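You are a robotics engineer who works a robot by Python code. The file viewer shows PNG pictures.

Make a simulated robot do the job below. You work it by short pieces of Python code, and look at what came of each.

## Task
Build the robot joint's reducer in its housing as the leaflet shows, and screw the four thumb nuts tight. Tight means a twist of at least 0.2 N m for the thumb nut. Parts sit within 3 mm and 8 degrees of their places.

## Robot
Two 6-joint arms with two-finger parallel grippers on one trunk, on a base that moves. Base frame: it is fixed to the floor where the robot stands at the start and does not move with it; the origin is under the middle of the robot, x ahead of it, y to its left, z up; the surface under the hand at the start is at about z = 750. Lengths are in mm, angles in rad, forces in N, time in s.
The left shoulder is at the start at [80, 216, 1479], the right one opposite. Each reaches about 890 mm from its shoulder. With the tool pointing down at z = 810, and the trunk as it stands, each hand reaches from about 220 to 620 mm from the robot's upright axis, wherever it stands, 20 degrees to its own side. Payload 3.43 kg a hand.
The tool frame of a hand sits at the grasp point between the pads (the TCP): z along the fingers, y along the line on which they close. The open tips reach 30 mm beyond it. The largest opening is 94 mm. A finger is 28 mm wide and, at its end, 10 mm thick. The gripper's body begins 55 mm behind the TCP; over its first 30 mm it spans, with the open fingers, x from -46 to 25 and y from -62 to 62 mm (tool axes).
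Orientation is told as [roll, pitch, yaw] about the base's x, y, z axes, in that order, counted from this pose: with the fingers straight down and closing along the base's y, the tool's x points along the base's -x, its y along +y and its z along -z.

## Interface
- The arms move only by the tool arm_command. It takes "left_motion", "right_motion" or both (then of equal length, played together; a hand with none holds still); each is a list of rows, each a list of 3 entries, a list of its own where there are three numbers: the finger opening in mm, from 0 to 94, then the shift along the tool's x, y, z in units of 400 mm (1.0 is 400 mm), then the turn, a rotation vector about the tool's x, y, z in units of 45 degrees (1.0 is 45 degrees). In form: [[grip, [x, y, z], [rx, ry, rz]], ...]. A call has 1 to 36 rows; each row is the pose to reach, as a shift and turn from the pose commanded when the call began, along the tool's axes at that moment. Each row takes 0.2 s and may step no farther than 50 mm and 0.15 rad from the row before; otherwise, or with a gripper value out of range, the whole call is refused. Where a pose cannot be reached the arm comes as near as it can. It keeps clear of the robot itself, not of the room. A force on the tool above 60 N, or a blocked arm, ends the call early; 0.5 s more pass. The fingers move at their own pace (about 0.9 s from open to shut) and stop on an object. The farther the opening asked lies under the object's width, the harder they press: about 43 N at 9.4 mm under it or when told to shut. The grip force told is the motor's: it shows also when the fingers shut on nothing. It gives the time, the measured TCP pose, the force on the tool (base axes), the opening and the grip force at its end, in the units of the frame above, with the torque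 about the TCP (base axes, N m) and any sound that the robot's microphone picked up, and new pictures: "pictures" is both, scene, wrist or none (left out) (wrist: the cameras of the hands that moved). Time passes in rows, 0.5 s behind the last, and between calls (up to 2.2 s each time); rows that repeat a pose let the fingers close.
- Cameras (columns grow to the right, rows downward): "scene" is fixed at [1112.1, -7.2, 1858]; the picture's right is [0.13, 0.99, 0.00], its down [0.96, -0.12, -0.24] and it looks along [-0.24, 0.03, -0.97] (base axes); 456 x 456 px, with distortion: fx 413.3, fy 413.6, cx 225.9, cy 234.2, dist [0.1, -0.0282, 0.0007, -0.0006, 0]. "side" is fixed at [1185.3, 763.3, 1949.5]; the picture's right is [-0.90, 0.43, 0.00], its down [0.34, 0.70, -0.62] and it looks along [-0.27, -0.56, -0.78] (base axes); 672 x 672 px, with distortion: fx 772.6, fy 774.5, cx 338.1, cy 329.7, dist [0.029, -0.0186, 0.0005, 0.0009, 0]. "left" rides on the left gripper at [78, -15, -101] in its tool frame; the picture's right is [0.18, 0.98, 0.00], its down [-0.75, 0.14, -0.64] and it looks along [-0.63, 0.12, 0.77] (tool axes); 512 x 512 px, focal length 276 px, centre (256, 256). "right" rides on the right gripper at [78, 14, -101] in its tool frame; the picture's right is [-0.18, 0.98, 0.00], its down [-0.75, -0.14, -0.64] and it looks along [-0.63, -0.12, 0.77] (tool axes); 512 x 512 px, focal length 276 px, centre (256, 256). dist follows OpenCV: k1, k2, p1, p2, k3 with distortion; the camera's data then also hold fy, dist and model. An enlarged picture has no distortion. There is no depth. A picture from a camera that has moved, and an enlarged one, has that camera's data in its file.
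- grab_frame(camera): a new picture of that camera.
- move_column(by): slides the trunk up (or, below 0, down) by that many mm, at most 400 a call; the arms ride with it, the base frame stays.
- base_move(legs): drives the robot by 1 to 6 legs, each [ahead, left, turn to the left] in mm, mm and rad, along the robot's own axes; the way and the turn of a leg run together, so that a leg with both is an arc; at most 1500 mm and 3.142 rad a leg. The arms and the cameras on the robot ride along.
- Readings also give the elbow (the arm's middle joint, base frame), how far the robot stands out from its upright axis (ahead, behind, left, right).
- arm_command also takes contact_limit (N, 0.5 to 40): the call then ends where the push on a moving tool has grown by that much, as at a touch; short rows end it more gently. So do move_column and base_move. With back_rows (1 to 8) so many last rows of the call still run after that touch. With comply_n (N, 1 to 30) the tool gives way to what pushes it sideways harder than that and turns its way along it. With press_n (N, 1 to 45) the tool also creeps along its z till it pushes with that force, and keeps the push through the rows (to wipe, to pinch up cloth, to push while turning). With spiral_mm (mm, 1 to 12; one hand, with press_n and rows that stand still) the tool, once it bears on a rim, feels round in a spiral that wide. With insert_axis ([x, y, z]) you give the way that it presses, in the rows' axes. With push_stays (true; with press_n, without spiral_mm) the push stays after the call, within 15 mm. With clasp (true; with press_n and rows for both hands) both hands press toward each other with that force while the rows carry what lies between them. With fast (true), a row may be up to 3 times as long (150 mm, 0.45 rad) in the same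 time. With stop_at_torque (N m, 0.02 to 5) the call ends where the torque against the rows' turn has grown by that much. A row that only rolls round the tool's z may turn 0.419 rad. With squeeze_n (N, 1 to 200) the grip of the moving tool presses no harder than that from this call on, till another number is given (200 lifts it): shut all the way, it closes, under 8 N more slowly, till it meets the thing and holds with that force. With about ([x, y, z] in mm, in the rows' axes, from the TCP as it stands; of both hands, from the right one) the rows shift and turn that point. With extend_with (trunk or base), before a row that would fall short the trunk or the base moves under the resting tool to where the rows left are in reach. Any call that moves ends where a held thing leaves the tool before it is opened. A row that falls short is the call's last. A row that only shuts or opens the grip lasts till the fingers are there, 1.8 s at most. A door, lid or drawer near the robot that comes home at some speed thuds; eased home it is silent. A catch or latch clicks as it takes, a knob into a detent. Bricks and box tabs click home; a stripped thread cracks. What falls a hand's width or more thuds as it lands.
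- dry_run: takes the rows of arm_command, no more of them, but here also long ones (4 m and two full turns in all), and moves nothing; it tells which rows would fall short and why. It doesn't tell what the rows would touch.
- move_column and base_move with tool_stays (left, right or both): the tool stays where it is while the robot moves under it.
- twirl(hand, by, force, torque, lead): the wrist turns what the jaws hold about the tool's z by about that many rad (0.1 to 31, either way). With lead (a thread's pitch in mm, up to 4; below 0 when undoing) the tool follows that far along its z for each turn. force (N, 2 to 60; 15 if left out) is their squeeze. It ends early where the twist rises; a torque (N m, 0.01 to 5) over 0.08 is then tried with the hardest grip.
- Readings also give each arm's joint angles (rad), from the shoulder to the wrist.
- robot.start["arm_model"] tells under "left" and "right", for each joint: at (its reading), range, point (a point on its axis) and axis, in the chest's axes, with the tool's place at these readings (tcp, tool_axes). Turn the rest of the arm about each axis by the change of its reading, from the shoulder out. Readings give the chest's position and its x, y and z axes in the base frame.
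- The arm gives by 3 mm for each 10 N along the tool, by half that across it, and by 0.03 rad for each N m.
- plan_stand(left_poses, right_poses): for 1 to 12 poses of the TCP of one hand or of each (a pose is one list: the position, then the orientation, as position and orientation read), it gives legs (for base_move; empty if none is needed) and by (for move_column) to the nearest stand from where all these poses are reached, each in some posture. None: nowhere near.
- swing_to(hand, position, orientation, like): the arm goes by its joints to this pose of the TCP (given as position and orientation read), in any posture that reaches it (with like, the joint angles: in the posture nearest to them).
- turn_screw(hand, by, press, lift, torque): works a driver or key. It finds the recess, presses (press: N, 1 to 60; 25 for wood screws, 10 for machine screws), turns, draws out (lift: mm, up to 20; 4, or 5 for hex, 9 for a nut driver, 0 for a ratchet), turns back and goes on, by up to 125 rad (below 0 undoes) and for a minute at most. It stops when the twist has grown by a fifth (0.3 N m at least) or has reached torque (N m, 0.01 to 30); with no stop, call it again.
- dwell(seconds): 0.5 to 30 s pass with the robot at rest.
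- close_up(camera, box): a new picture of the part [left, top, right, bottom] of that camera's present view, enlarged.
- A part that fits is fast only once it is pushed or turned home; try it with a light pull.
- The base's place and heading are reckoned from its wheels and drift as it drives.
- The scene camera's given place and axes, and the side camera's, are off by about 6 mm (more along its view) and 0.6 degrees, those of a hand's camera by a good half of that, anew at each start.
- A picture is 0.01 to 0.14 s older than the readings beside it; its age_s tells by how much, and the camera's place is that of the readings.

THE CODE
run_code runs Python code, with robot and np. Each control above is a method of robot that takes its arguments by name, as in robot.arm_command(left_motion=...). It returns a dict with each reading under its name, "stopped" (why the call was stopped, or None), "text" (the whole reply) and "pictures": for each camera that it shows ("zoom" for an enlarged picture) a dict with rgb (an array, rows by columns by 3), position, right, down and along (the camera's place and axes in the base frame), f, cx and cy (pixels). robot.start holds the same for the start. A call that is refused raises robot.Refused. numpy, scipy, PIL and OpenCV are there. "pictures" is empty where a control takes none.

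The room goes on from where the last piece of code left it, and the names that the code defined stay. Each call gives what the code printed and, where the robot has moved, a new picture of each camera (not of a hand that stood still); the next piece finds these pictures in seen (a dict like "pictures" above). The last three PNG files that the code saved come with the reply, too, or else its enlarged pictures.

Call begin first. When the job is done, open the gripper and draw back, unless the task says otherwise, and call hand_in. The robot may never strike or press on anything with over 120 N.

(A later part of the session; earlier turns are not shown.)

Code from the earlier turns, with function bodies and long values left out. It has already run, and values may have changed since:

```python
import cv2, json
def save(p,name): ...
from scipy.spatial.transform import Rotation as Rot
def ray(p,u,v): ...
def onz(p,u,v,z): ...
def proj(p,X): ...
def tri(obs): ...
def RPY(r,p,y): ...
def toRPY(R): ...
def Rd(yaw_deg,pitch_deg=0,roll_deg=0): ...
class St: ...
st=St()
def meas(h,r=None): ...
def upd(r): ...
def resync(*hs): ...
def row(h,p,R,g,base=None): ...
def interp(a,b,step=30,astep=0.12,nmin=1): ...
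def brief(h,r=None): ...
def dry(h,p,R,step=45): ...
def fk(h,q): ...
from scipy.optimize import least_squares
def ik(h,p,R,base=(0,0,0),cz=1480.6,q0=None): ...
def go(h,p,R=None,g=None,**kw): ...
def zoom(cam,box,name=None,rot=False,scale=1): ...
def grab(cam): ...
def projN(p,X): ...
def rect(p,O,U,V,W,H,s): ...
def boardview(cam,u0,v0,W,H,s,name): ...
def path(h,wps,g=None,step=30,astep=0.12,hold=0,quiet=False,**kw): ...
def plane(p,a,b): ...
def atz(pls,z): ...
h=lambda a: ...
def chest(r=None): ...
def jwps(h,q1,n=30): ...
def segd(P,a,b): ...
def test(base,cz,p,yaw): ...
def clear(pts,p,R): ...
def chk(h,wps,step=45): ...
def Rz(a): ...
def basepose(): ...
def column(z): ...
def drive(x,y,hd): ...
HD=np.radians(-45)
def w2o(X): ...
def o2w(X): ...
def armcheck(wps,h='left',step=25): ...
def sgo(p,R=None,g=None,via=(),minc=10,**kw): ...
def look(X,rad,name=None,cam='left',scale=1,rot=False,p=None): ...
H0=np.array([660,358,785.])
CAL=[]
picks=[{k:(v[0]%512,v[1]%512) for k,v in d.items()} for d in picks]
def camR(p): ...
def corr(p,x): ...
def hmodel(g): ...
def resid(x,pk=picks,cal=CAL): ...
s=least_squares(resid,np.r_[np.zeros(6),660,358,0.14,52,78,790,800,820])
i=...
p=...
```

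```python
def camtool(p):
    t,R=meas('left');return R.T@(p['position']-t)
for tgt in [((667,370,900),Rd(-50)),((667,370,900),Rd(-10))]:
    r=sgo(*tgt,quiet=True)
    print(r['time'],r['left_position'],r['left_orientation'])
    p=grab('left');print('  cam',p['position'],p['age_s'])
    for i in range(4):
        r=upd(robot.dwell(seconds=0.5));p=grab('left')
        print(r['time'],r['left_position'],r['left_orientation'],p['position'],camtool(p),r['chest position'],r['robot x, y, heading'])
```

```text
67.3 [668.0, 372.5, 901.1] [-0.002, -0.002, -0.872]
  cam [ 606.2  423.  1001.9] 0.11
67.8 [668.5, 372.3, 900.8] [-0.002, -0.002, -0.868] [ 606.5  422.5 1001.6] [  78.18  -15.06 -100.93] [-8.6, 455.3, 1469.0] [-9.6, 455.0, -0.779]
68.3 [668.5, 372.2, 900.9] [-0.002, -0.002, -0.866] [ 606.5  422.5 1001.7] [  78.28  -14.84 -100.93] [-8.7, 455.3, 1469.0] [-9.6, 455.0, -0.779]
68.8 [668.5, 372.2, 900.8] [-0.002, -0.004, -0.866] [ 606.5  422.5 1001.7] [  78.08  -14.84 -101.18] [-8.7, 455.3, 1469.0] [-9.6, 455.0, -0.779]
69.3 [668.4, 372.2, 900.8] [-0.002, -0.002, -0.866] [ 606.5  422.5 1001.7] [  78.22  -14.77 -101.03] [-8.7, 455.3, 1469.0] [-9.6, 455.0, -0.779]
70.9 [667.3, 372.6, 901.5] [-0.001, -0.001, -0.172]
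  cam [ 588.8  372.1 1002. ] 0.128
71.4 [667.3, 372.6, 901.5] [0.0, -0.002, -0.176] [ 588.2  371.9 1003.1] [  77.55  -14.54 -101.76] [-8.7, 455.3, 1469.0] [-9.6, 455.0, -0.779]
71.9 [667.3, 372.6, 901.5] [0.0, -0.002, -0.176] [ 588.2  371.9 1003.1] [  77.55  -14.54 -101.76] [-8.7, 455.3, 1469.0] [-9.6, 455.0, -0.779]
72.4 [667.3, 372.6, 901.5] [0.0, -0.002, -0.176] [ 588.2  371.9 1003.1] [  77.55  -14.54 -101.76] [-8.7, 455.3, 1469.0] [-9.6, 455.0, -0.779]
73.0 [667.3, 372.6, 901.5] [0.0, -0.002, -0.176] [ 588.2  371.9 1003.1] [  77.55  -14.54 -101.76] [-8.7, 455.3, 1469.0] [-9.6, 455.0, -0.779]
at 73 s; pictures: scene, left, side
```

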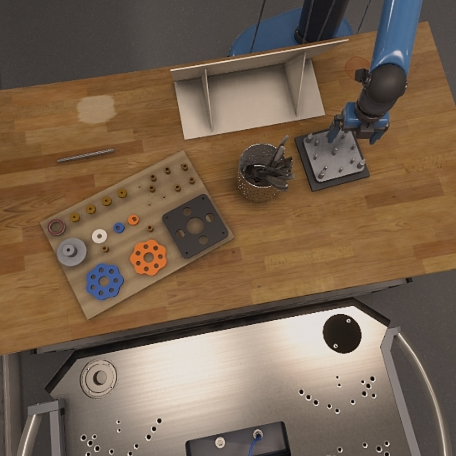

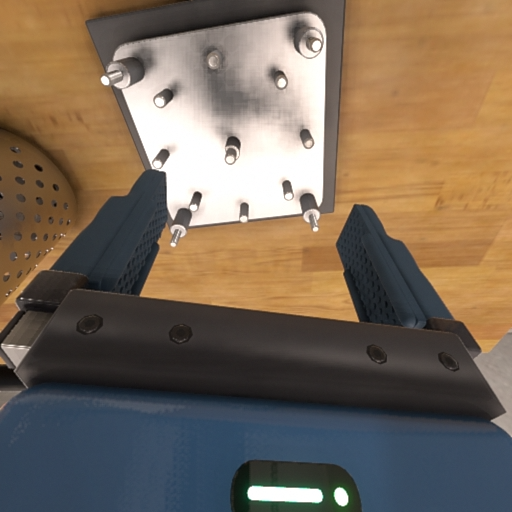

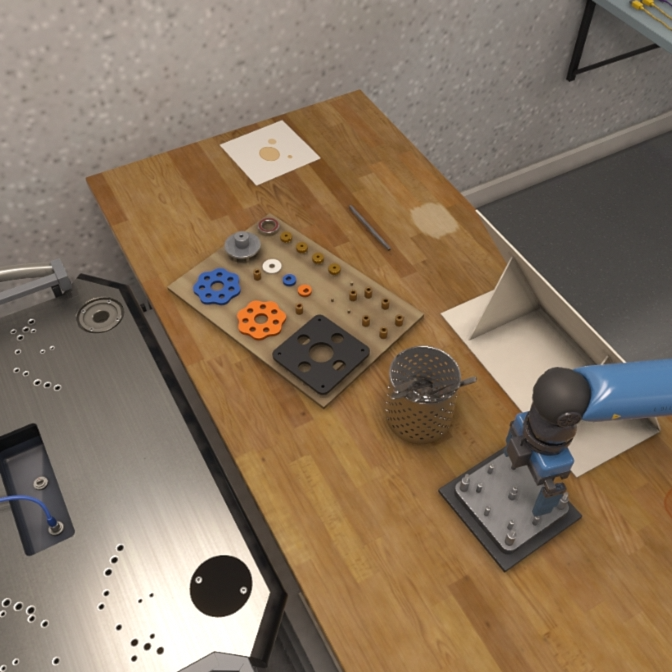

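```python
def settle(t=0.8): return upd(robot.dwell(seconds=t))
CAL=[]
for (dx,dy,z,yaw,pit,rol) in [(5,5,905,-10,0,0),(25,30,900,40,0,0),(0,-10,890,-70,0,0),(-10,-10,900,-140,0,0),(-30,20,900,-30,-20,0),(30,0,900,-30,12,0),(0,40,900,-30,0,-18),(10,-5,875,-40,0,0)]:
    try: sgo((663+dx,354+dy,z),Rd(yaw,pit,rol),quiet=True,astep=0.14)
    except RuntimeError as e: print(e);continue
    settle(1.0)
    p=grab('left');p['tool']=meas('left');z=look((663,354,800),105,p=p);CAL.append((p,z))
print(len(CAL))
look((663,354,800),18,'a.png',scale=1.5);
m=hmodel(s.x[6:]);look(m['s1']-[0,0,15],25,'b.png',scale=1.5);look(m['k5']-[0,0,8],18,'c.png',scale=1.5);
```

```text
left t=93 p=[662.9 397.5 902.8] rpy=[-18.16  -0.17 -29.79] F=[0.8 0.1 0.2] T=[-0.02  0.   -0.01] w=93.9 g=0.1 stop=None err=4.5
8
at 96 s; pictures: scene, left, side, a.png, b.png, c.png
```

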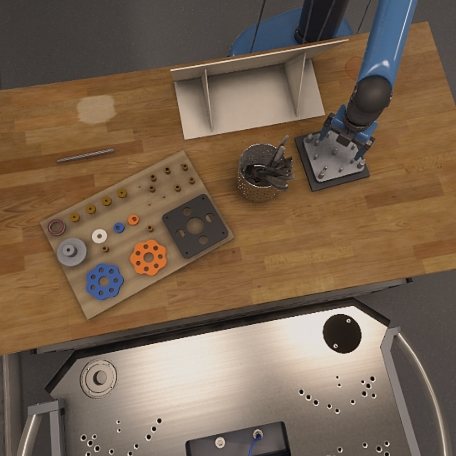

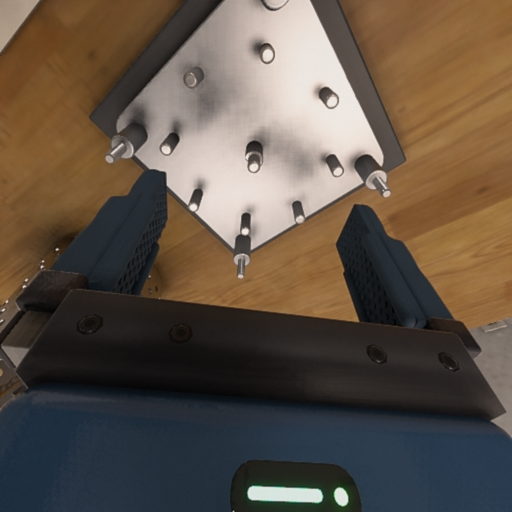

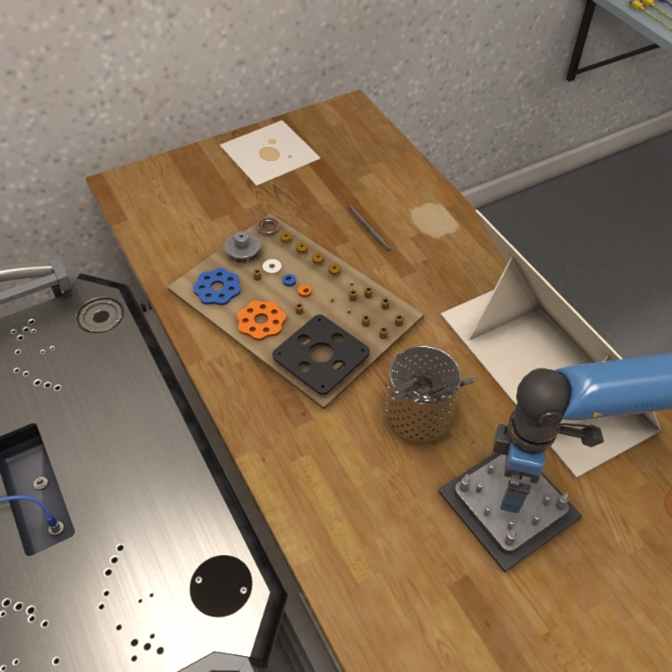

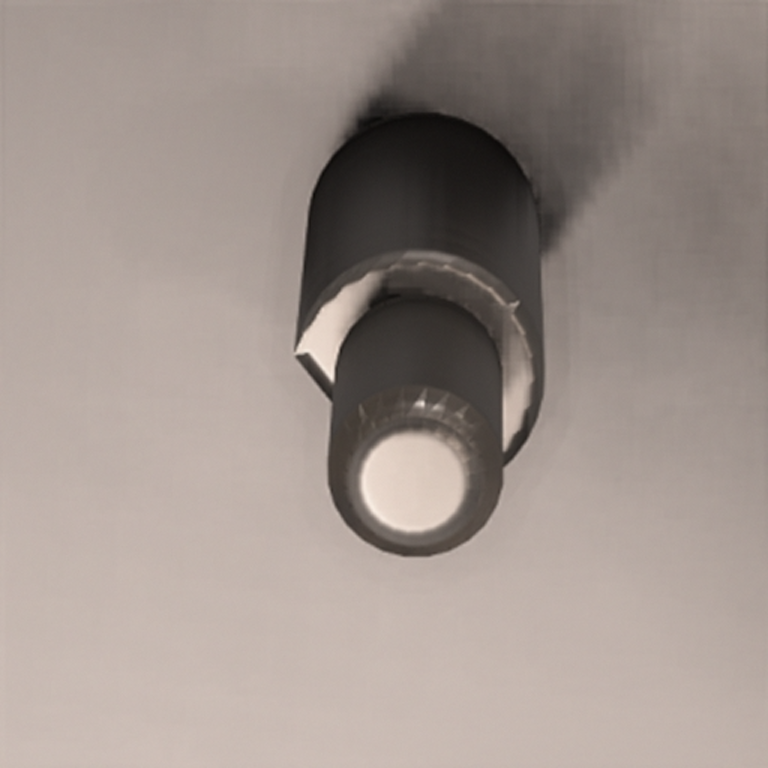

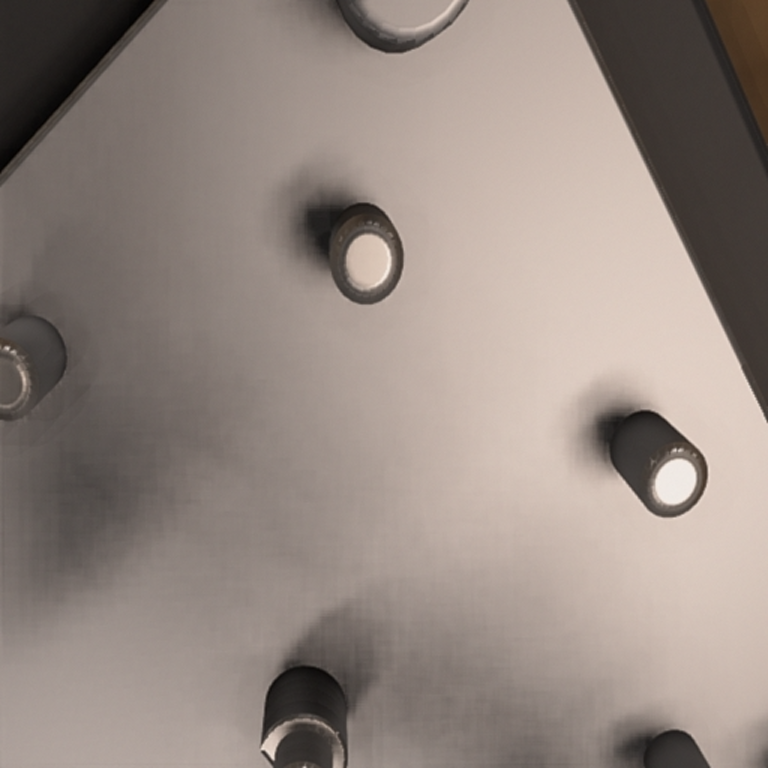

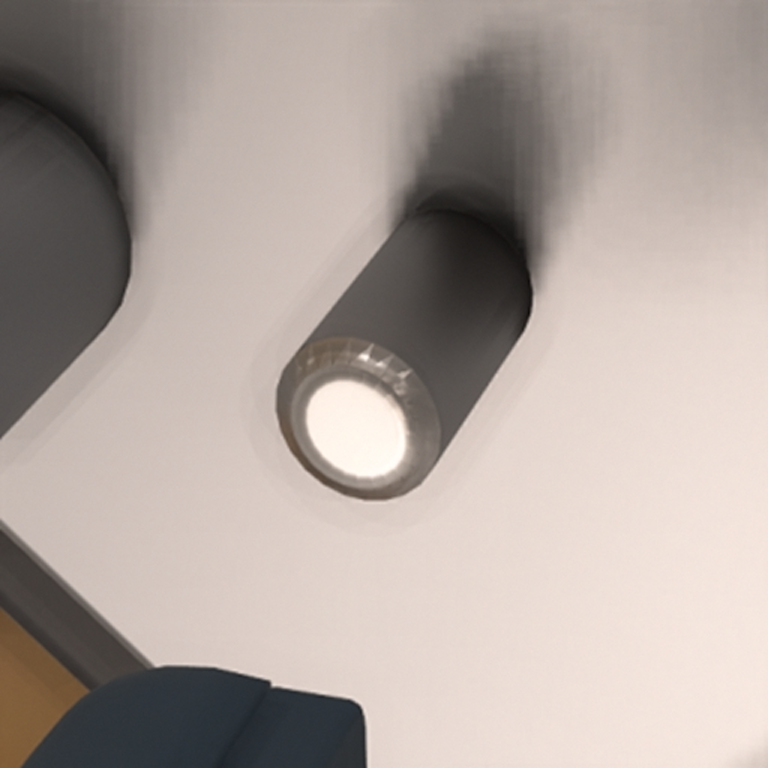

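```python
def toprect(p,X,half,s=10,R=None):
    R=np.eye(3) if R is None else R
    n=int(round(half*s));g=np.arange(-n,n+1)/s
    uu,vv=np.meshgrid(g,g)
    P=np.array(X,float)+uu[...,None]*R[:,0]+vv[...,None]*R[:,1]
    m=projN(p,P).astype(np.float32);H,W=p['rgb'].shape[:2]
    ok=(m[...,0]>0)&(m[...,0]<W-1)&(m[...,1]>0)&(m[...,1]<H-1)
    return cv2.remap(p['rgb'],m[...,0],m[...,1],cv2.INTER_CUBIC),ok
def findtop(p,X,r1=2.0,r2=3.2,search=3.0,s=10):
    im,ok=toprect(p,X,r2+search,s)
    if not ok.all(): return None
    g=np.log(im.astype(np.float32).mean(2)+10)
    n=int(round(r2*s));yy,xx=np.mgrid[-n:n+1,-n:n+1]/s;rr=np.hypot(xx,yy)
    T=(1/(1+np.exp((rr-r1)/0.15))).astype(np.float32);M=(rr<=r2).astype(np.float32)
    T=(T-(T*M).sum()/M.sum())*M;T/=np.linalg.norm(T)
    num=cv2.matchTemplate(g,T,cv2.TM_CCORR);s1=cv2.matchTemplate(g,M,cv2.TM_CCORR);s2=cv2.matchTemplate(g*g,M,cv2.TM_CCORR)
    c=num/np.sqrt(np.maximum(s2-s1*s1/M.sum(),0)+0.02**2*M.sum())
    j,i=np.unravel_index(c.argmax(),c.shape)
    if min(i,j)==0 or max(i,j)==c.shape[0]-1: return None
    di=0.5*(c[j,i-1]-c[j,i+1])/(c[j,i-1]-2*c[j,i]+c[j,i+1]);dj=0.5*(c[j-1,i]-c[j+1,i])/(c[j-1,i]-2*c[j,i]+c[j+1,i])
    h=(c.shape[0]-1)/2
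    Y=np.array(X,float)+[(i+di-h)/s,(j+dj-h)/s,0]
    return Y,float(c.max())
x=s.x.copy()
def detect_all(x):
    m=hmodel(x[6:14]);pk=[]
    for p,z in CAL:
        q=corr(z,x[:6]);d={}
        for k,X in m.items():
            f=findtop(q,X,*((2.0,2.6) if k[0]=='s' else (2.1,3.2)),search=3.5)
            if f and f[1]>0.75: d[k]=projN(q,f[0])
        pk.append(d)
    return pk
def resid2(x,pk):
    m=hmodel(x[6:14]);out=[]
    for i,((p,z),d) in enumerate(zip(CAL,pk)):
        q=corr(corr(z,x[14+6*i:20+6*i]),x[:6])
        for k,v in d.items(): out+=list((projN(q,m[k])-v)/0.3)
    n=x[14:].reshape(-1,6)/[.35,.35,.35,.0012,.0012,.0012]
    return np.r_[out,x[:3]/3,x[3:6]/0.006,n.ravel()]
x=np.r_[x,np.zeros(6*len(CAL))]
for it in range(2):
    pk=detect_all(x);s2=least_squares(resid2,x,args=(pk,),loss='soft_l1',x_scale='jac');x=s2.x
    print([len(d) for d in pk]);print(x[:3],np.degrees(x[3:6]),x[6:14],np.degrees(x[8]))
i=0
for j,d in enumerate(pk):
    e=s2.fun[i:i+2*len(d)].reshape(-1,2)*.3;i+=2*len(d);print(e.std(0),x[14+6*j:17+6*j],x[17+6*j:20+6*j]*1000)
print(np.sqrt(np.diag(np.linalg.inv(s2.jac.T@s2.jac)))[:14])
```

```text
[9, 7, 5, 1, 5, 8, 4, 8]
[-1.04  1.16  1.85] [-0.16 -0.12  0.07] [662.9  353.53   0.14  55.27  79.77 802.71 812.68 826.54] 8.012202517836036
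[7, 5, 4, 1, 5, 6, 3, 6]
[-1.1   1.03  2.25] [-0.18 -0.1   0.03] [662.89 353.46   0.14  55.18  79.58 802.85 813.04 826.59] 8.043542834100412
[0.16 0.14] [-0.35 -0.06 -0.22] [-0.03 -0.37 -0.33]
[0.43 0.59] [ 0.24  0.98 -0.12] [-0.86 -0.02  0.68]
[0.07 0.16] [-0.2  -0.19  0.59] [ 0.24 -0.33 -0.49]
[0. 0.] [ 0.08 -0.13 -0.08] [ 0.32  0.23 -0.06]
[0.11 0.28] [ 0.71 -0.15  0.12] [0.25 1.14 0.52]
[0.25 0.28] [0.18 0.23 0.1 ] [-0.54  0.21  1.05]
[0.07 0.24] [-0.25 -0.07  0.09] [ 0.44 -0.89 -0.23]
[0.34 0.12] [-0.15  0.05 -0.24] [-0.09  0.08 -1.02]
[0.54 0.98 1.95 0.   0.   0.   0.26 0.33 0.   0.54 0.77 0.96 1.   0.96]
at 96 s; pictures: none, as the robot has not moved
```

```python
m=hmodel(x[6:14]);rows=[]
for i,(p,z) in enumerate(CAL):
    q=corr(corr(z,x[14+6*i:20+6*i]),x[:6]);r_=[]
    for k,X in m.items():
        im,ok=toprect(q,X,5,8);im=np.ascontiguousarray(im);cv2.circle(im,(40,40),1,(255,0,0),-1);r_.append(im)
    rows.append(np.hstack(r_))
save(np.vstack(rows),'a.png')
```

```text
at 96 s; pictures: a.png
```

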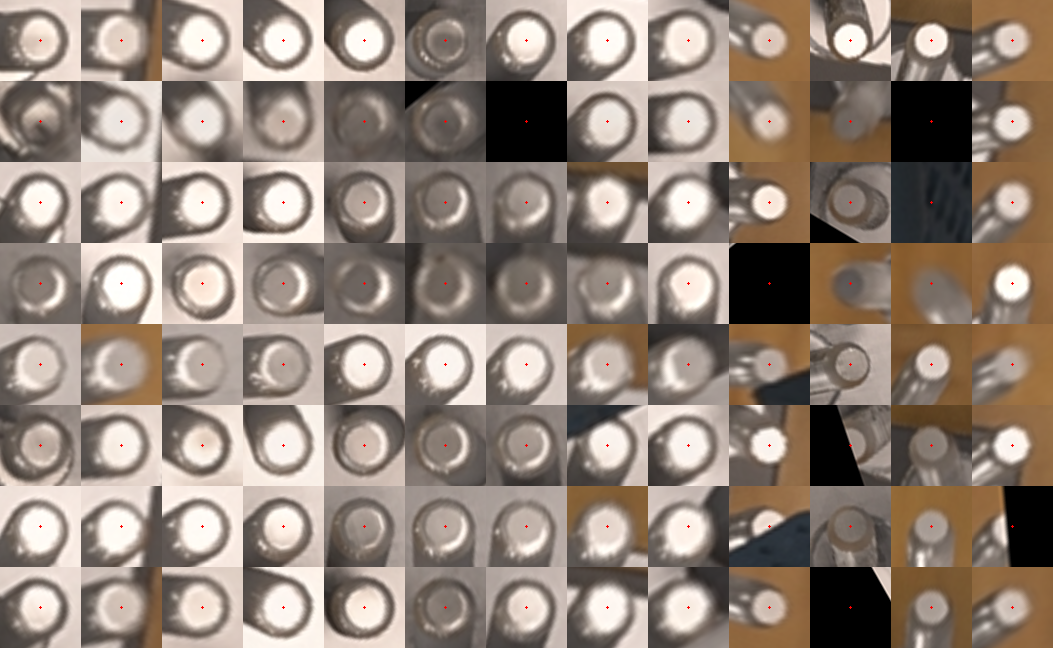

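```python
def detect_all(x):
    m=hmodel(x[6:14]);pk=[]
    for i,(p,z) in enumerate(CAL):
        q=corr(corr(z,x[14+6*i:20+6*i]),x[:6]);d={}
        for k,X in m.items():
            f=findtop(q,X,*((2.1,2.8) if k[0]=='s' else (2.45,3.3)),search=1.2)
            if f and f[1]>0.6: d[k]=projN(q,f[0])
        pk.append(d)
    return pk
for it in range(2):
    pk=detect_all(x);s2=least_squares(resid2,x,args=(pk,),loss='soft_l1',x_scale='jac');x=s2.x
    print([len(d) for d in pk]);print(x[:3],np.degrees(x[3:6]),x[6:14],np.degrees(x[8]))
i=0
for j,d in enumerate(pk):
    e=s2.fun[i:i+2*len(d)].reshape(-1,2)*.3;i+=2*len(d);print(e.std(0),x[14+6*j:17+6*j],x[17+6*j:20+6*j]*1000)
print(np.sqrt(np.diag(np.linalg.inv(s2.jac.T@s2.jac)))[:14])
XC=x[:6].copy();HG=x[6:14].copy()
QC=[(corr(corr(p,x[14+6*i:20+6*i]),XC),corr(corr(z,x[14+6*i:20+6*i]),XC)) for i,(p,z) in enumerate(CAL)]
def edge_search(p,P,Tn,rng=4,pol=0,chan=None,sig=0.8):
    """P: 3d pts, Tn: 3d tangents. returns image pts, normals, offsets, strengths"""
    g=p['rgb'].astype(np.float32);g=np.log(g.mean(2)+10) if chan is None else chan(g)
    g=cv2.GaussianBlur(g.astype(np.float32),(0,0),sig)
    a=projN(p,P);b=projN(p,P+Tn*0.1);t=b-a;t/=np.linalg.norm(t,axis=1)[:,None];n=np.c_[t[:,1],-t[:,0]]
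    ss=np.arange(-rng-1,rng+1.01,0.5);prof=0
    for k in(-1.5,0,1.5):
        m=(a[:,None]+ss[None,:,None]*n[:,None]+k*t[:,None]).astype(np.float32)
        prof=prof+cv2.remap(g,m[...,0],m[...,1],cv2.INTER_LINEAR,borderMode=cv2.BORDER_REPLICATE)/3
    d=(prof[:,2:]-prof[:,:-2]);d=np.abs(d) if pol==0 else d*pol
    j=d[:,1:-1].argmax(1)+1;ii=np.arange(len(j));y0,y1,y2=d[ii,j-1],d[ii,j],d[ii,j+1]
    den=y0-2*y1+y2;off=ss[1:-1][j]+0.5*np.clip(0.5*(y0-y2)/np.where(den<-1e-9,den,-1e9),-1,1)
    H,W=g.shape;ok=(a[:,0]>rng+3)&(a[:,0]<W-rng-4)&(a[:,1]>rng+3)&(a[:,1]<H-rng-4)&(y1>=y0)&(y1>=y2)
    return a+n*off[:,None],n,np.where(ok,y1,0)
def square(cx,cy,th,h,z,n=30,frac=0.85):
    P=[];T=[]
    for k in range(4):
        R=Rz(th+k*np.pi/2);u=np.linspace(-h*frac,h*frac,n)
        P.append(np.c_[np.full(n,h),u,np.zeros(n)]@R.T+[cx,cy,z]);T.append(np.tile(R[:,1],(n,1)))
    return np.vstack(P),np.vstack(T)
def circ(c,r,n=60,a0=0,a1=2*np.pi):
    a=np.linspace(a0,a1,n,endpoint=False);return np.array(c,float)+np.c_[r*np.cos(a),r*np.sin(a),0*a],np.c_[-np.sin(a),np.cos(a),0*a]
def overlay(p,curves,scale=2,col=(0,255,0)):
    im=cv2.resize(p['rgb'],None,fx=scale,fy=scale,interpolation=cv2.INTER_CUBIC)
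    for P in curves:
        for u,v in (projN(p,np.atleast_2d(P))+0.5)*scale-0.5:
            if abs(u)<5000 and abs(v)<5000: cv2.circle(im,(int(round(u*8)),int(round(v*8))),7,col,-1,cv2.LINE_AA,3)
    return im
cx,cy,th=HG[:3];m=hmodel(HG)
cur=[square(cx,cy,th,68,783)[0],square(cx,cy,th,87,765)[0]]+[circ(m['s%d'%k]-[0,0,14],7.5,24)[0] for k in range(4)]+[circ((cx,cy,802),5,24)[0]]
save(overlay(QC[0][1],cur),'a.png');save(overlay(QC[4][1],cur),'b.png')
```

```text
[12, 8, 10, 5, 10, 11, 11, 12]
[-0.98  1.1   2.74] [-0.17 -0.15  0.11] [663.09 353.51   0.14  54.93  79.41 802.57 812.67 826.55] 7.934454831831148
[12, 9, 10, 5, 12, 11, 11, 12]
[-0.94  1.15  2.46] [-0.19 -0.16  0.11] [663.11 353.53   0.14  54.97  79.49 802.67 812.79 826.69] 7.940060645829445
[0.3  0.12] [-0.3  -0.1  -0.09] [-0.14 -0.45 -0.3 ]
[0.72 0.36] [ 0.14  0.99 -0.19] [-0.32 -0.13  0.86]
[0.29 0.32] [-0.19 -0.23  0.61] [ 1.01 -0.17 -0.28]
[0.46 0.49] [ 0.07  0.04 -0.19] [-0.14  0.6  -2.42]
[0.29 0.62] [ 0.86 -0.2   0.22] [-0.52  0.31  1.5 ]
[0.25 0.54] [0.19 0.15 0.15] [-0.13  0.4   0.86]
[0.34 0.29] [-0.18 -0.05  0.02] [ 0.33 -2.03  0.03]
[0.36 0.28] [-0.17  0.01 -0.24] [-0.02  0.47 -0.79]
[0.46 0.97 1.93 0.   0.   0.   0.25 0.31 0.   0.52 0.76 1.   1.   1.  ]
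at 96 s; pictures: a.png, b.png
```

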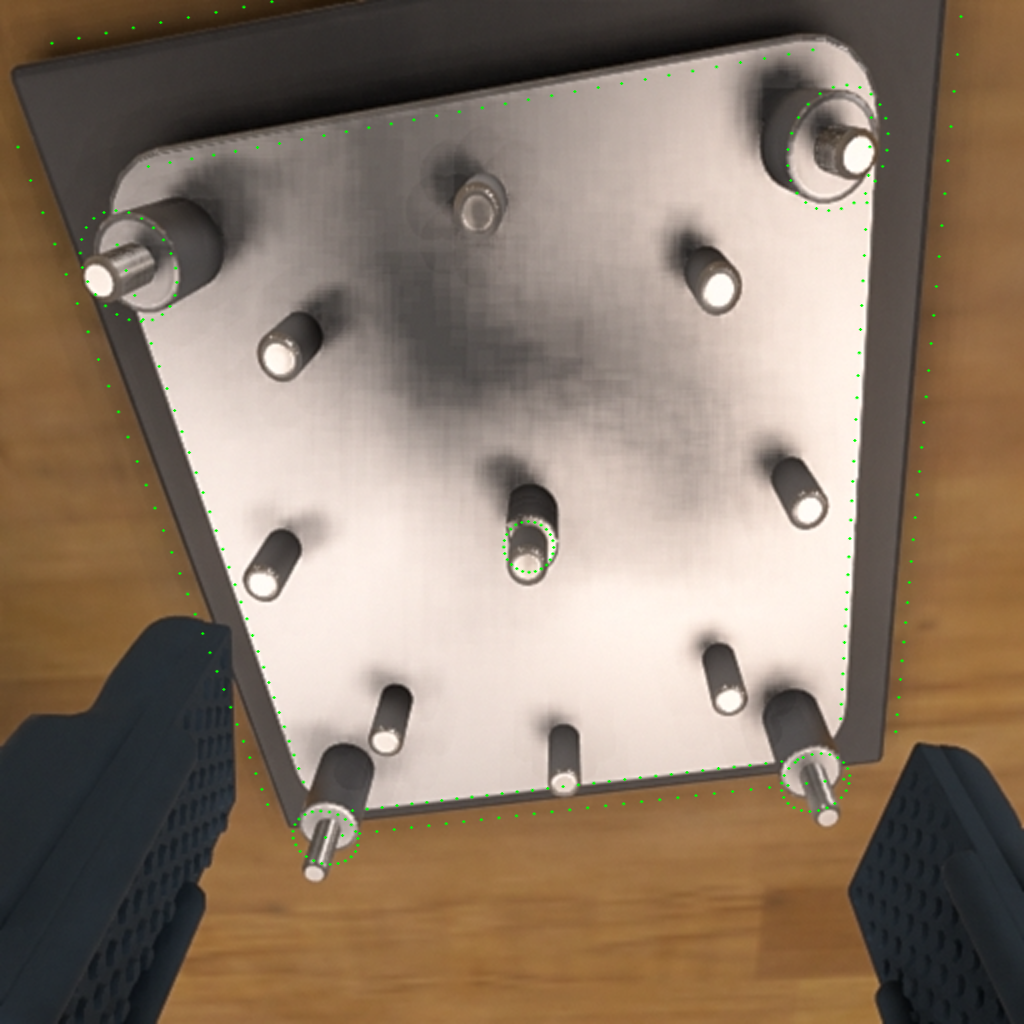

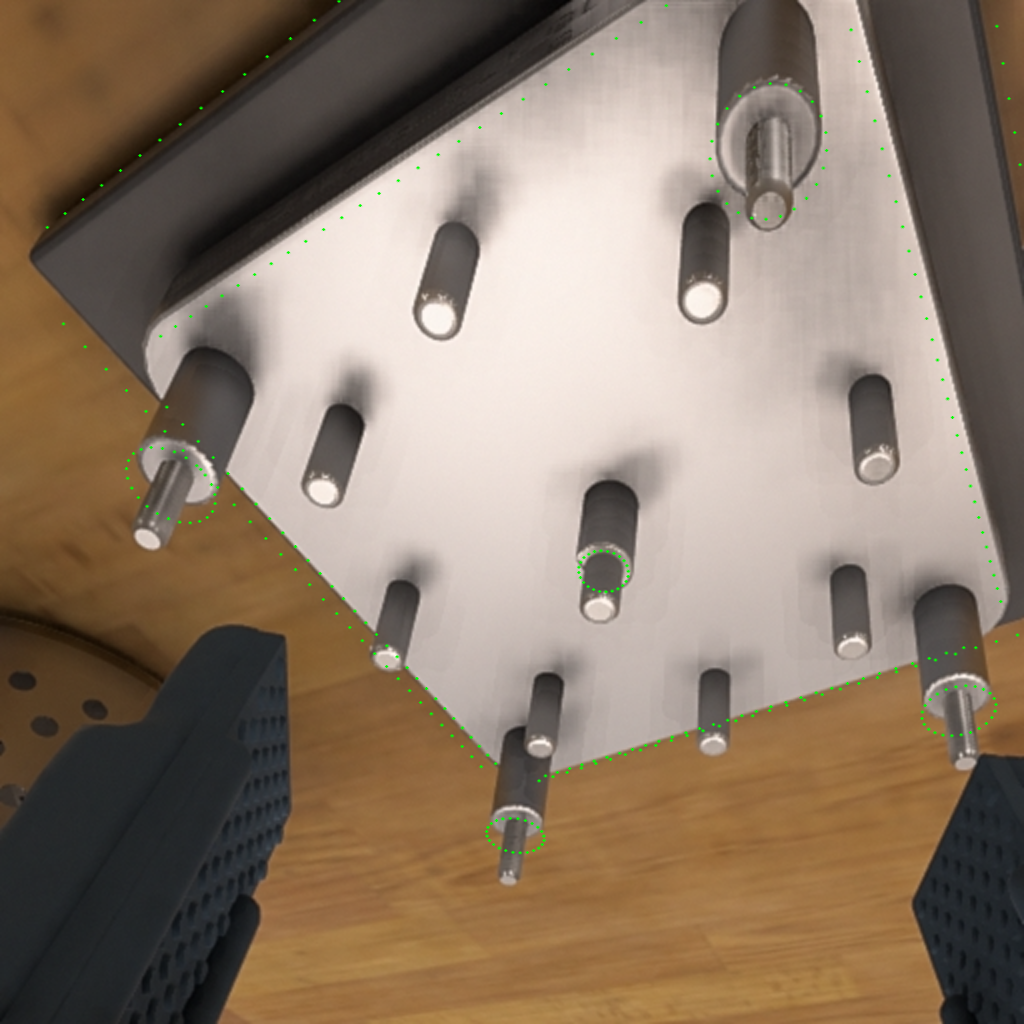

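```python
def fitmulti(views,fn,x0,rngs=(8,4,2),pol=0,chan=None,thr=0.08,prior=None,verbose=False):
    x0=np.array(x0,float);xi=x0.copy()
    for rng in rngs:
        ob=[]
        for q in views:
            P,T=fn(x0,q);e,n,w=edge_search(q,P,T,rng,pol,chan);ob.append((q,e,n,w>thr))
        def f(x):
            o=[((projN(q,fn(x,q)[0])-e)*n).sum(1)[k] for q,e,n,k in ob]
            if prior is not None: o.append((x-xi)/np.array(prior)*0.3)
            return np.concatenate(o)
        s_=least_squares(f,x0,loss='cauchy',f_scale=0.5);x0=s_.x
    inl=np.abs(s_.fun)<0.7
    return x0,int(inl.sum()),len(inl),float(np.sqrt(np.mean(s_.fun[inl]**2)))
V=[z for p,z in QC]
# polarity test: normal n=(ty,-tx)
P,T=square(cx,cy,th,68,781);e,n,w=edge_search(V[0],P,T);print('outward?',np.sign(((projN(V[0],P)-projN(V[0],np.array([cx,cy,781])))*n).sum(1)).mean())
for pol in (1,-1):
    print(pol,'plate',fitmulti(V,lambda x,q:square(cx,cy,th,x[0],x[1],frac=0.7),[68,781],pol=pol))
woodchan=lambda g:(g[...,0]-g[...,2])/(g[...,0]+g[...,2]+20)
print('pad',fitmulti(V,lambda x,q:square(cx,cy,th,x[0],x[1],frac=0.9),[85,762],chan=woodchan,thr=0.04))
def posts(x,q):
    c=[circ((*m['s%d'%k][:2],x[1]),x[0],24) for k in range(4)];return np.vstack([a for a,b in c]),np.vstack([b for a,b in c])
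print('post',fitmulti(V,posts,[7,809],rngs=(4,2,2)))
def pinbase(x,q):
    c=[]
    for k in range(8):
        X=m['k%d'%k];a=np.arctan2(*(q['position']-X)[1::-1]);c.append(circ((*X[:2],x[1]),x[0],10,a-1.4,a+1.4))
    return np.vstack([a for a,b in c]),np.vstack([b for a,b in c])
print('pinbase',fitmulti(V,pinbase,[3.8,782],rngs=(4,2,2)))
```

```text
outward? -1.0
1 plate (array([ 69.71, 780.81]), 604, 811, 0.3137367746992573)
-1 plate (array([ 58.83, 802.7 ]), 103, 120, 0.26785147565473905)
pad (array([ 85.39, 760.34]), 378, 647, 0.3765353891849603)
post (array([  6.46, 807.78]), 406, 530, 0.3220477729363719)
pinbase (array([  3.81, 781.4 ]), 428, 598, 0.33375146461850286)
at 96 s; pictures: none, as the robot has not moved
```

```python
def shot(X=None,rad=100,t=0.8):
    if t: settle(t)
    p=grab('left')
    if X is not None: p=look(X,rad,p=p)
    q=corr(p,XC);q['tool']=meas('left');return q
SH=[]
for (dx,dy,z,yaw) in [(20,45,870,60),(40,-30,870,-40)]:
    try: sgo((663+dx,354+dy,z),Rd(yaw),quiet=True,astep=0.14)
    except RuntimeError as e: print(e);continue
    SH.append(shot((cx,cy,798),20))
ims=[toprect(q,(cx,cy,798.8),12,25,Rz(th)@np.array([[0,-1,0],[-1,0,0],[0,0,-1.]]))[0] for q in SH]
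save(np.hstack(ims),'a.png');save(np.hstack([q['rgb'] for q in SH]),'b.png')
```

```text
at 103 s; pictures: scene, left, side, a.png, b.png
```

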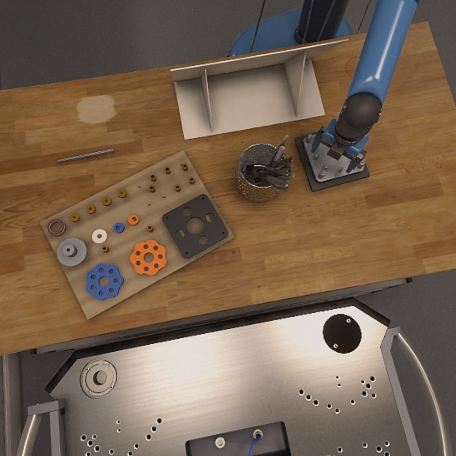

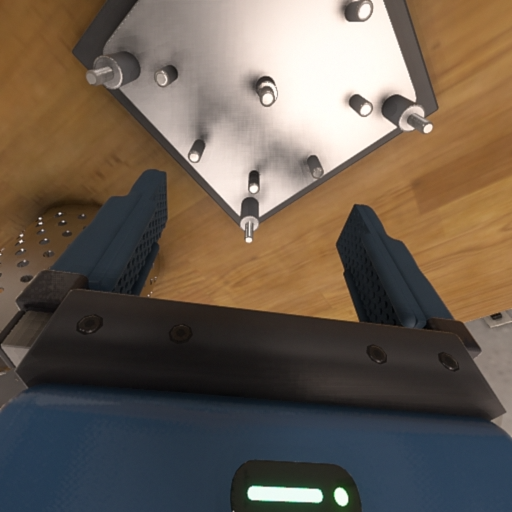

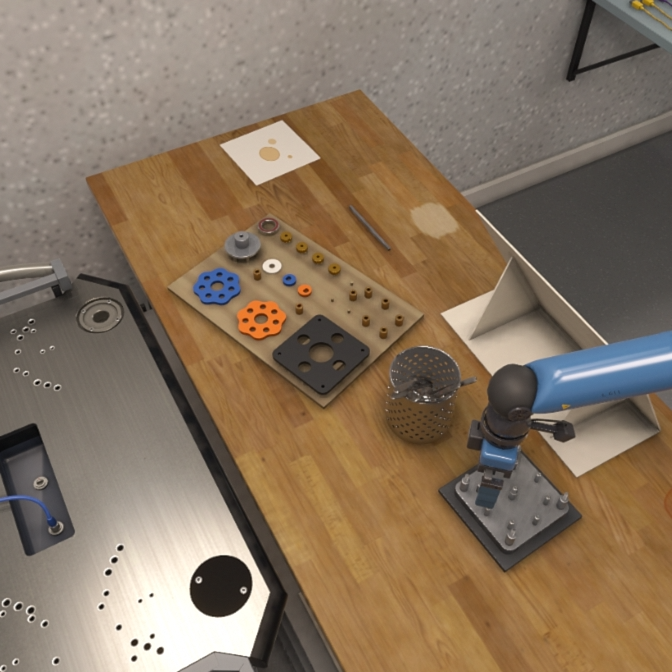

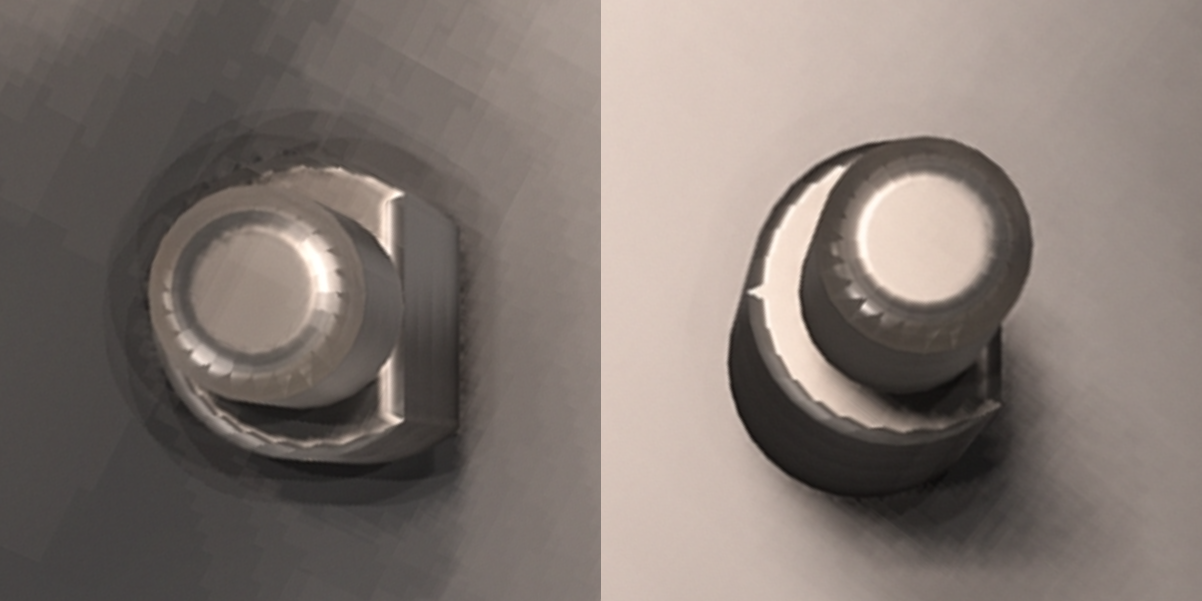

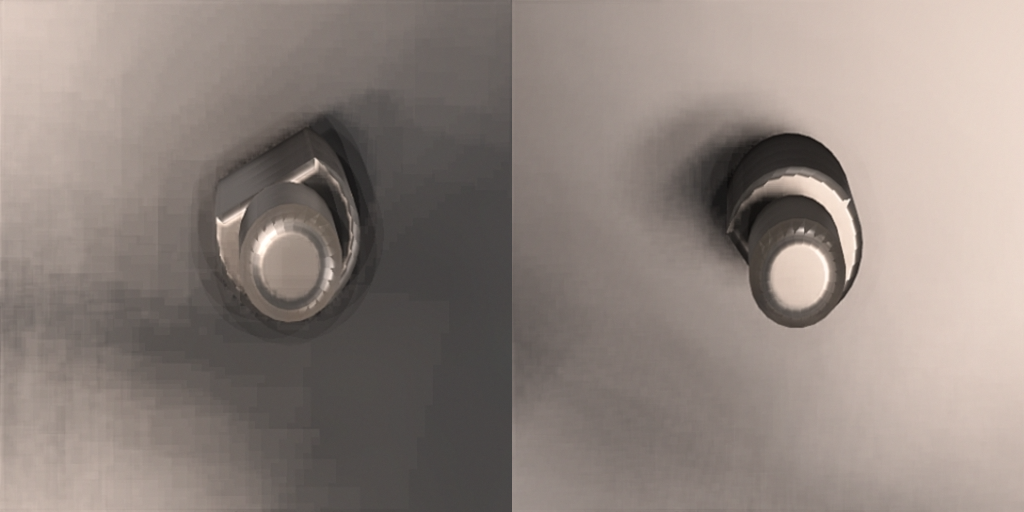

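```python
ZP=780.8;ZPAD=760.34;HP=69.7;HPAD=85.39
def Hpts(h): return hmodel([h[0],h[1],h[2],55.0,79.49,802.7,812.8,826.7])
def bluemask(p):
    g=p['rgb'].astype(np.float32);b=(g[...,2]-g[...,0])/(g[...,2]+g[...,0]+20)
    return cv2.dilate((cv2.GaussianBlur(b,(0,0),1.5)>0.08).astype(np.uint8),np.ones((11,11),np.uint8))>0
def coarse_pad(q,h,srch=35):
    s_=2;im,ok=toprect(q,(h[0],h[1],ZPAD),HPAD+8+srch,s_,Rz(h[2]))
    w=woodchan(im.astype(np.float32));w=np.clip((w-0.2)/0.1,-1,1);w[(woodchan(im.astype(np.float32))<-0.08)|~ok]=0
    n=int((HPAD+8)*s_);yy,xx=np.mgrid[-n:n+1,-n:n+1]/s_;d=np.maximum(abs(xx),abs(yy))
    T=np.where(d>HPAD,1.,np.where(d>HPAD-8,-1.,0)).astype(np.float32)
    c=cv2.matchTemplate(w.astype(np.float32),T,cv2.TM_CCORR);j,i=np.unravel_index(c.argmax(),c.shape);o=(c.shape[0]-1)/2
    return np.r_[np.array(h[:2])+Rz(h[2])[:2,:2]@[(i-o)/s_,(j-o)/s_],h[2]]
def locH(q,h,coarse=True,plate=True,pins=(),dzprior=0.4,rngs=(7,4,2),extra=None):
    h=np.array(h,float)[:3]
    if coarse: h=coarse_pad(q,h)
    bm=bluemask(q);x=np.r_[h,0.]
    def vis(P):
        a=np.clip(projN(q,P).round().astype(int),0,511);return ~bm[a[:,1],a[:,0]]
    for it,rng in enumerate(rngs):
        ob=[]
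        fs=[(lambda x:square(x[0],x[1],x[2],HPAD,ZPAD+x[3],40,0.9),0,woodchan,0.04,0.5)]
        if plate: fs.append((lambda x:square(x[0],x[1],x[2],HP,ZP+x[3],40,0.72),1,None,0.08,1))
        if extra: fs+=extra
        for fn,pol,ch,thr,wt in fs:
            P,T=fn(x);e,n,w=edge_search(q,P,T,rng,pol,ch);ob.append((fn,e,n,(w>thr)&vis(P),wt))
        pt={}
        if it>0:
            for k in pins:
                X=Hpts(x)[k]+[0,0,x[3]];f=findtop(q,X,*((2.1,2.8) if k[0]=='s' else (2.45,3.3)),search=1.2)
                if f and f[1]>0.6 and vis(X[None])[0]: pt[k]=projN(q,f[0])
        def f(x):
            o=[((projN(q,fn(x)[0])-e)*n).sum(1)[k]*wt for fn,e,n,k,wt in ob];m=Hpts(x)
            for k,v in pt.items(): o+=[projN(q,m[k]+[0,0,x[3]])-v]*6
            return np.concatenate(o+[[x[3]/dzprior*0.3]]*10)
        s_=least_squares(f,x,loss='cauchy',f_scale=0.5,x_scale=[1,1,.01,1]);x=s_.x
    inl=np.abs(s_.fun)<0.6
    return x,dict(inl=int(inl.sum()),n=len(inl),rms=round(float(np.sqrt(np.mean(s_.fun[inl]**2))),2),pins=len(pt))
ALLP=['c']+['k%d'%k for k in range(8)]+['s%d'%k for k in range(4)]
for p,z in QC:
    a,i1=locH(p,(cx+15,cy-12,th+0.01));b,i2=locH(z,(cx+15,cy-12,th+0.01),pins=ALLP)
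    print(a-[cx,cy,th,0],i1,b-[cx,cy,th,0],i2)
st.H=np.array([cx,cy,th])
sgo((680,400,900),Rd(-30),g=20,hold=5)
qf=shot();zz=zoom('left',[170,140,350,320],'a.png',scale=2)
```

```text
[-0.76 -0.26 -0.    0.29] {'inl': 267, 'n': 280, 'rms': 0.28, 'pins': 0} [ 0.01 -0.   -0.   -0.08] {'inl': 385, 'n': 388, 'rms': 0.18, 'pins': 12}
[-0.47  0.13  0.    0.34] {'inl': 226, 'n': 228, 'rms': 0.26, 'pins': 0} [-0.25  0.16  0.    0.15] {'inl': 292, 'n': 325, 'rms': 0.24, 'pins': 8}
[-0.66 -0.1  -0.    0.53] {'inl': 271, 'n': 275, 'rms': 0.26, 'pins': 0} [-0.28 -0.12  0.    0.34] {'inl': 340, 'n': 398, 'rms': 0.21, 'pins': 10}
[-0.59  0.24  0.    0.83] {'inl': 258, 'n': 273, 'rms': 0.27, 'pins': 0} [-0.55  0.08  0.    0.84] {'inl': 275, 'n': 322, 'rms': 0.24, 'pins': 4}
[-0.8   0.01 -0.    0.58] {'inl': 230, 'n': 237, 'rms': 0.25, 'pins': 0} [4.66 0.68 0.   0.26] {'inl': 148, 'n': 152, 'rms': 0.27, 'pins': 0}
[-0.6  -0.16  0.    0.36] {'inl': 288, 'n': 289, 'rms': 0.26, 'pins': 0} [-0.26 -0.04  0.    0.12] {'inl': 346, 'n': 424, 'rms': 0.24, 'pins': 11}
[-0.95  0.21 -0.    0.76] {'inl': 294, 'n': 300, 'rms': 0.28, 'pins': 0} [-0.26  0.12 -0.    0.24] {'inl': 317, 'n': 408, 'rms': 0.26, 'pins': 11}
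[-0.51 -0.2  -0.    0.35] {'inl': 253, 'n': 260, 'rms': 0.25, 'pins': 0} [-0.05 -0.09  0.   -0.01] {'inl': 351, 'n': 403, 'rms': 0.17, 'pins': 12}
left t=105 p=[676.4 401.7 901.5] rpy=[ -0.23   0.17 -30.02] F=[ 0.6 -0.1  0. ] T=[ 0.   -0.01  0.02] w=20.1 g=0.0 stop=None err=4.3
at 106 s; pictures: scene, left, side, a.png
```

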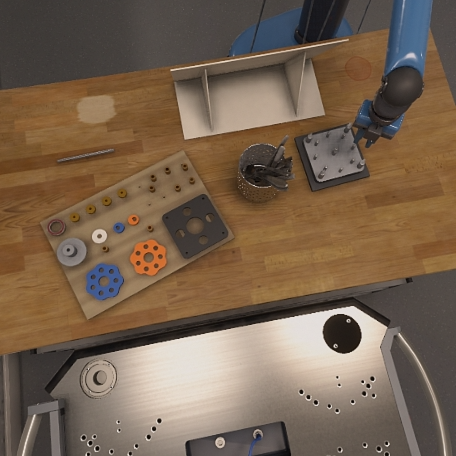

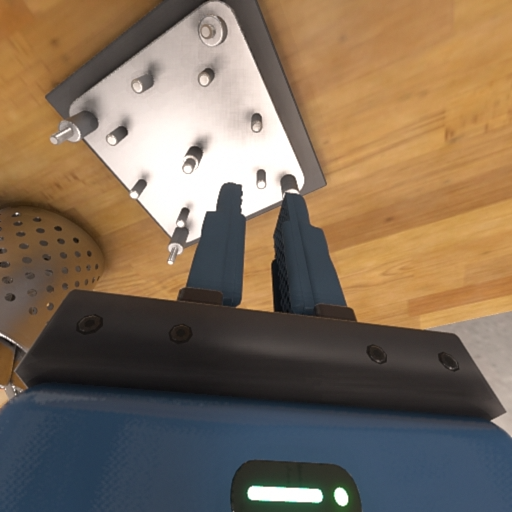

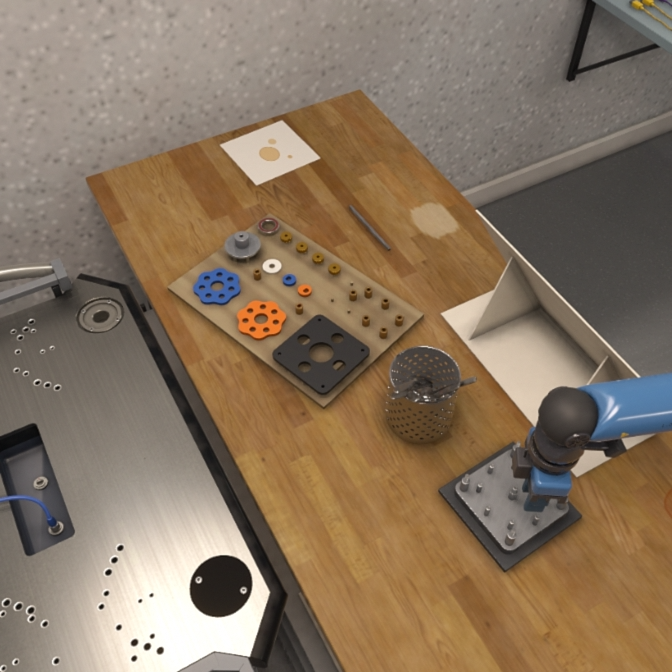

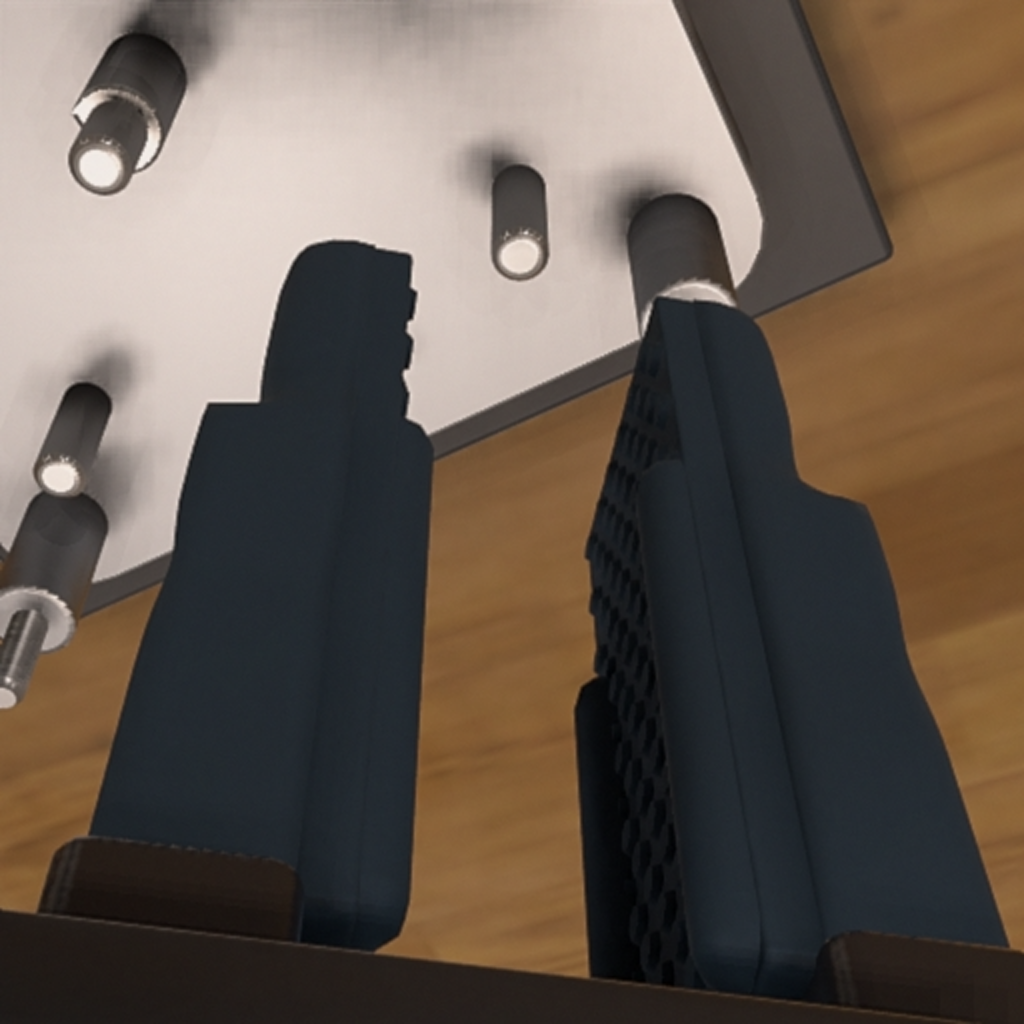

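```python
def fixpp(p):
    if p.get('pp'): return p
    q=dict(p);q['cx']=p['cx']-0.5;q['cy']=p['cy']-0.5;q['pp']=True;return q
_corr=corr
def corr(p,x): return _corr(fixpp(p),x)
s2=least_squares(resid2,x,args=(pk,),loss='soft_l1',x_scale='jac');x=s2.x
print(x[:3],np.degrees(x[3:6]),x[6:14])
XC=x[:6].copy();HG=x[6:14].copy();cx,cy,th=HG[:3]
QC=[(corr(corr(p,x[14+6*i:20+6*i]),XC),corr(corr(z,x[14+6*i:20+6*i]),XC)) for i,(p,z) in enumerate(CAL)]
for p,z in QC[:4]:
    a,i1=locH(p,(cx+15,cy-12,th+0.01));b,i2=locH(z,(cx,cy,th),coarse=False,pins=ALLP)
    print(a-[cx,cy,th,0],b-[cx,cy,th,0])
# nominal camera in tool frame: mean over settled pictures
cs=np.array([p['tool'][1].T@(p['position']-p['tool'][0]) for p,z in CAL]);Rs=Rot.from_matrix([p['tool'][1].T@camR(p) for p,z in CAL])
print(cs.mean(0),cs.std(0),np.degrees((Rs*Rs.mean().inv()).as_rotvec().std(0)))
CN=(cs.mean(0),Rs.mean().as_matrix())
CT=(CN[0]+CN[1]@XC[:3],CN[1]@Rot.from_rotvec(XC[3:]).as_matrix());print(CT)
def intool(p):
    q=dict(fixpp(p));q['position']=CT[0];q['right'],q['down'],q['along']=CT[1].T;return q
qt=intool(zz)
for uv,y in [((657,297),10.05),((587,552),10.05),((411,253),-10.05)]:
    o,d=ray(qt,uv[0]/2,uv[1]/2);print(o+d*(y-o[1])/d[1],o+d*(30-o[2])/d[2])
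```

```text
[-1.01  1.06  2.71] [-0.14 -0.2   0.08] [663.08 353.51   0.14  54.92  79.41 802.73 812.84 826.72]
[-0.61 -0.11 -0.    0.25] [ 0.08 -0.02 -0.   -0.21]
[-0.43  0.21  0.    0.25] [-0.25  0.18  0.    0.08]
[-0.51 -0.16  0.    0.57] [-0.27 -0.17  0.    0.26]
[-0.58  0.06  0.    0.87] [-0.59  0.02  0.    0.73]
[  77.34  -14.21 -101.31] [0.63 0.73 0.79] [0.06 0.1  0.07]
(array([ 74.64, -14.74, -99.91]), array([[ 0.18, -0.75, -0.63],
       [ 0.98,  0.14,  0.12],
       [ 0.  , -0.64,  0.77]]))
[16.87 10.05 20.01] [12.06 12.11 30.  ]
[-9.69 10.05 19.74] [-16.92  12.17  30.  ]
[  7.02 -10.05  40.89] [ 12.24 -10.41  30.  ]
at 106 s; pictures: none, as the robot has not moved
```

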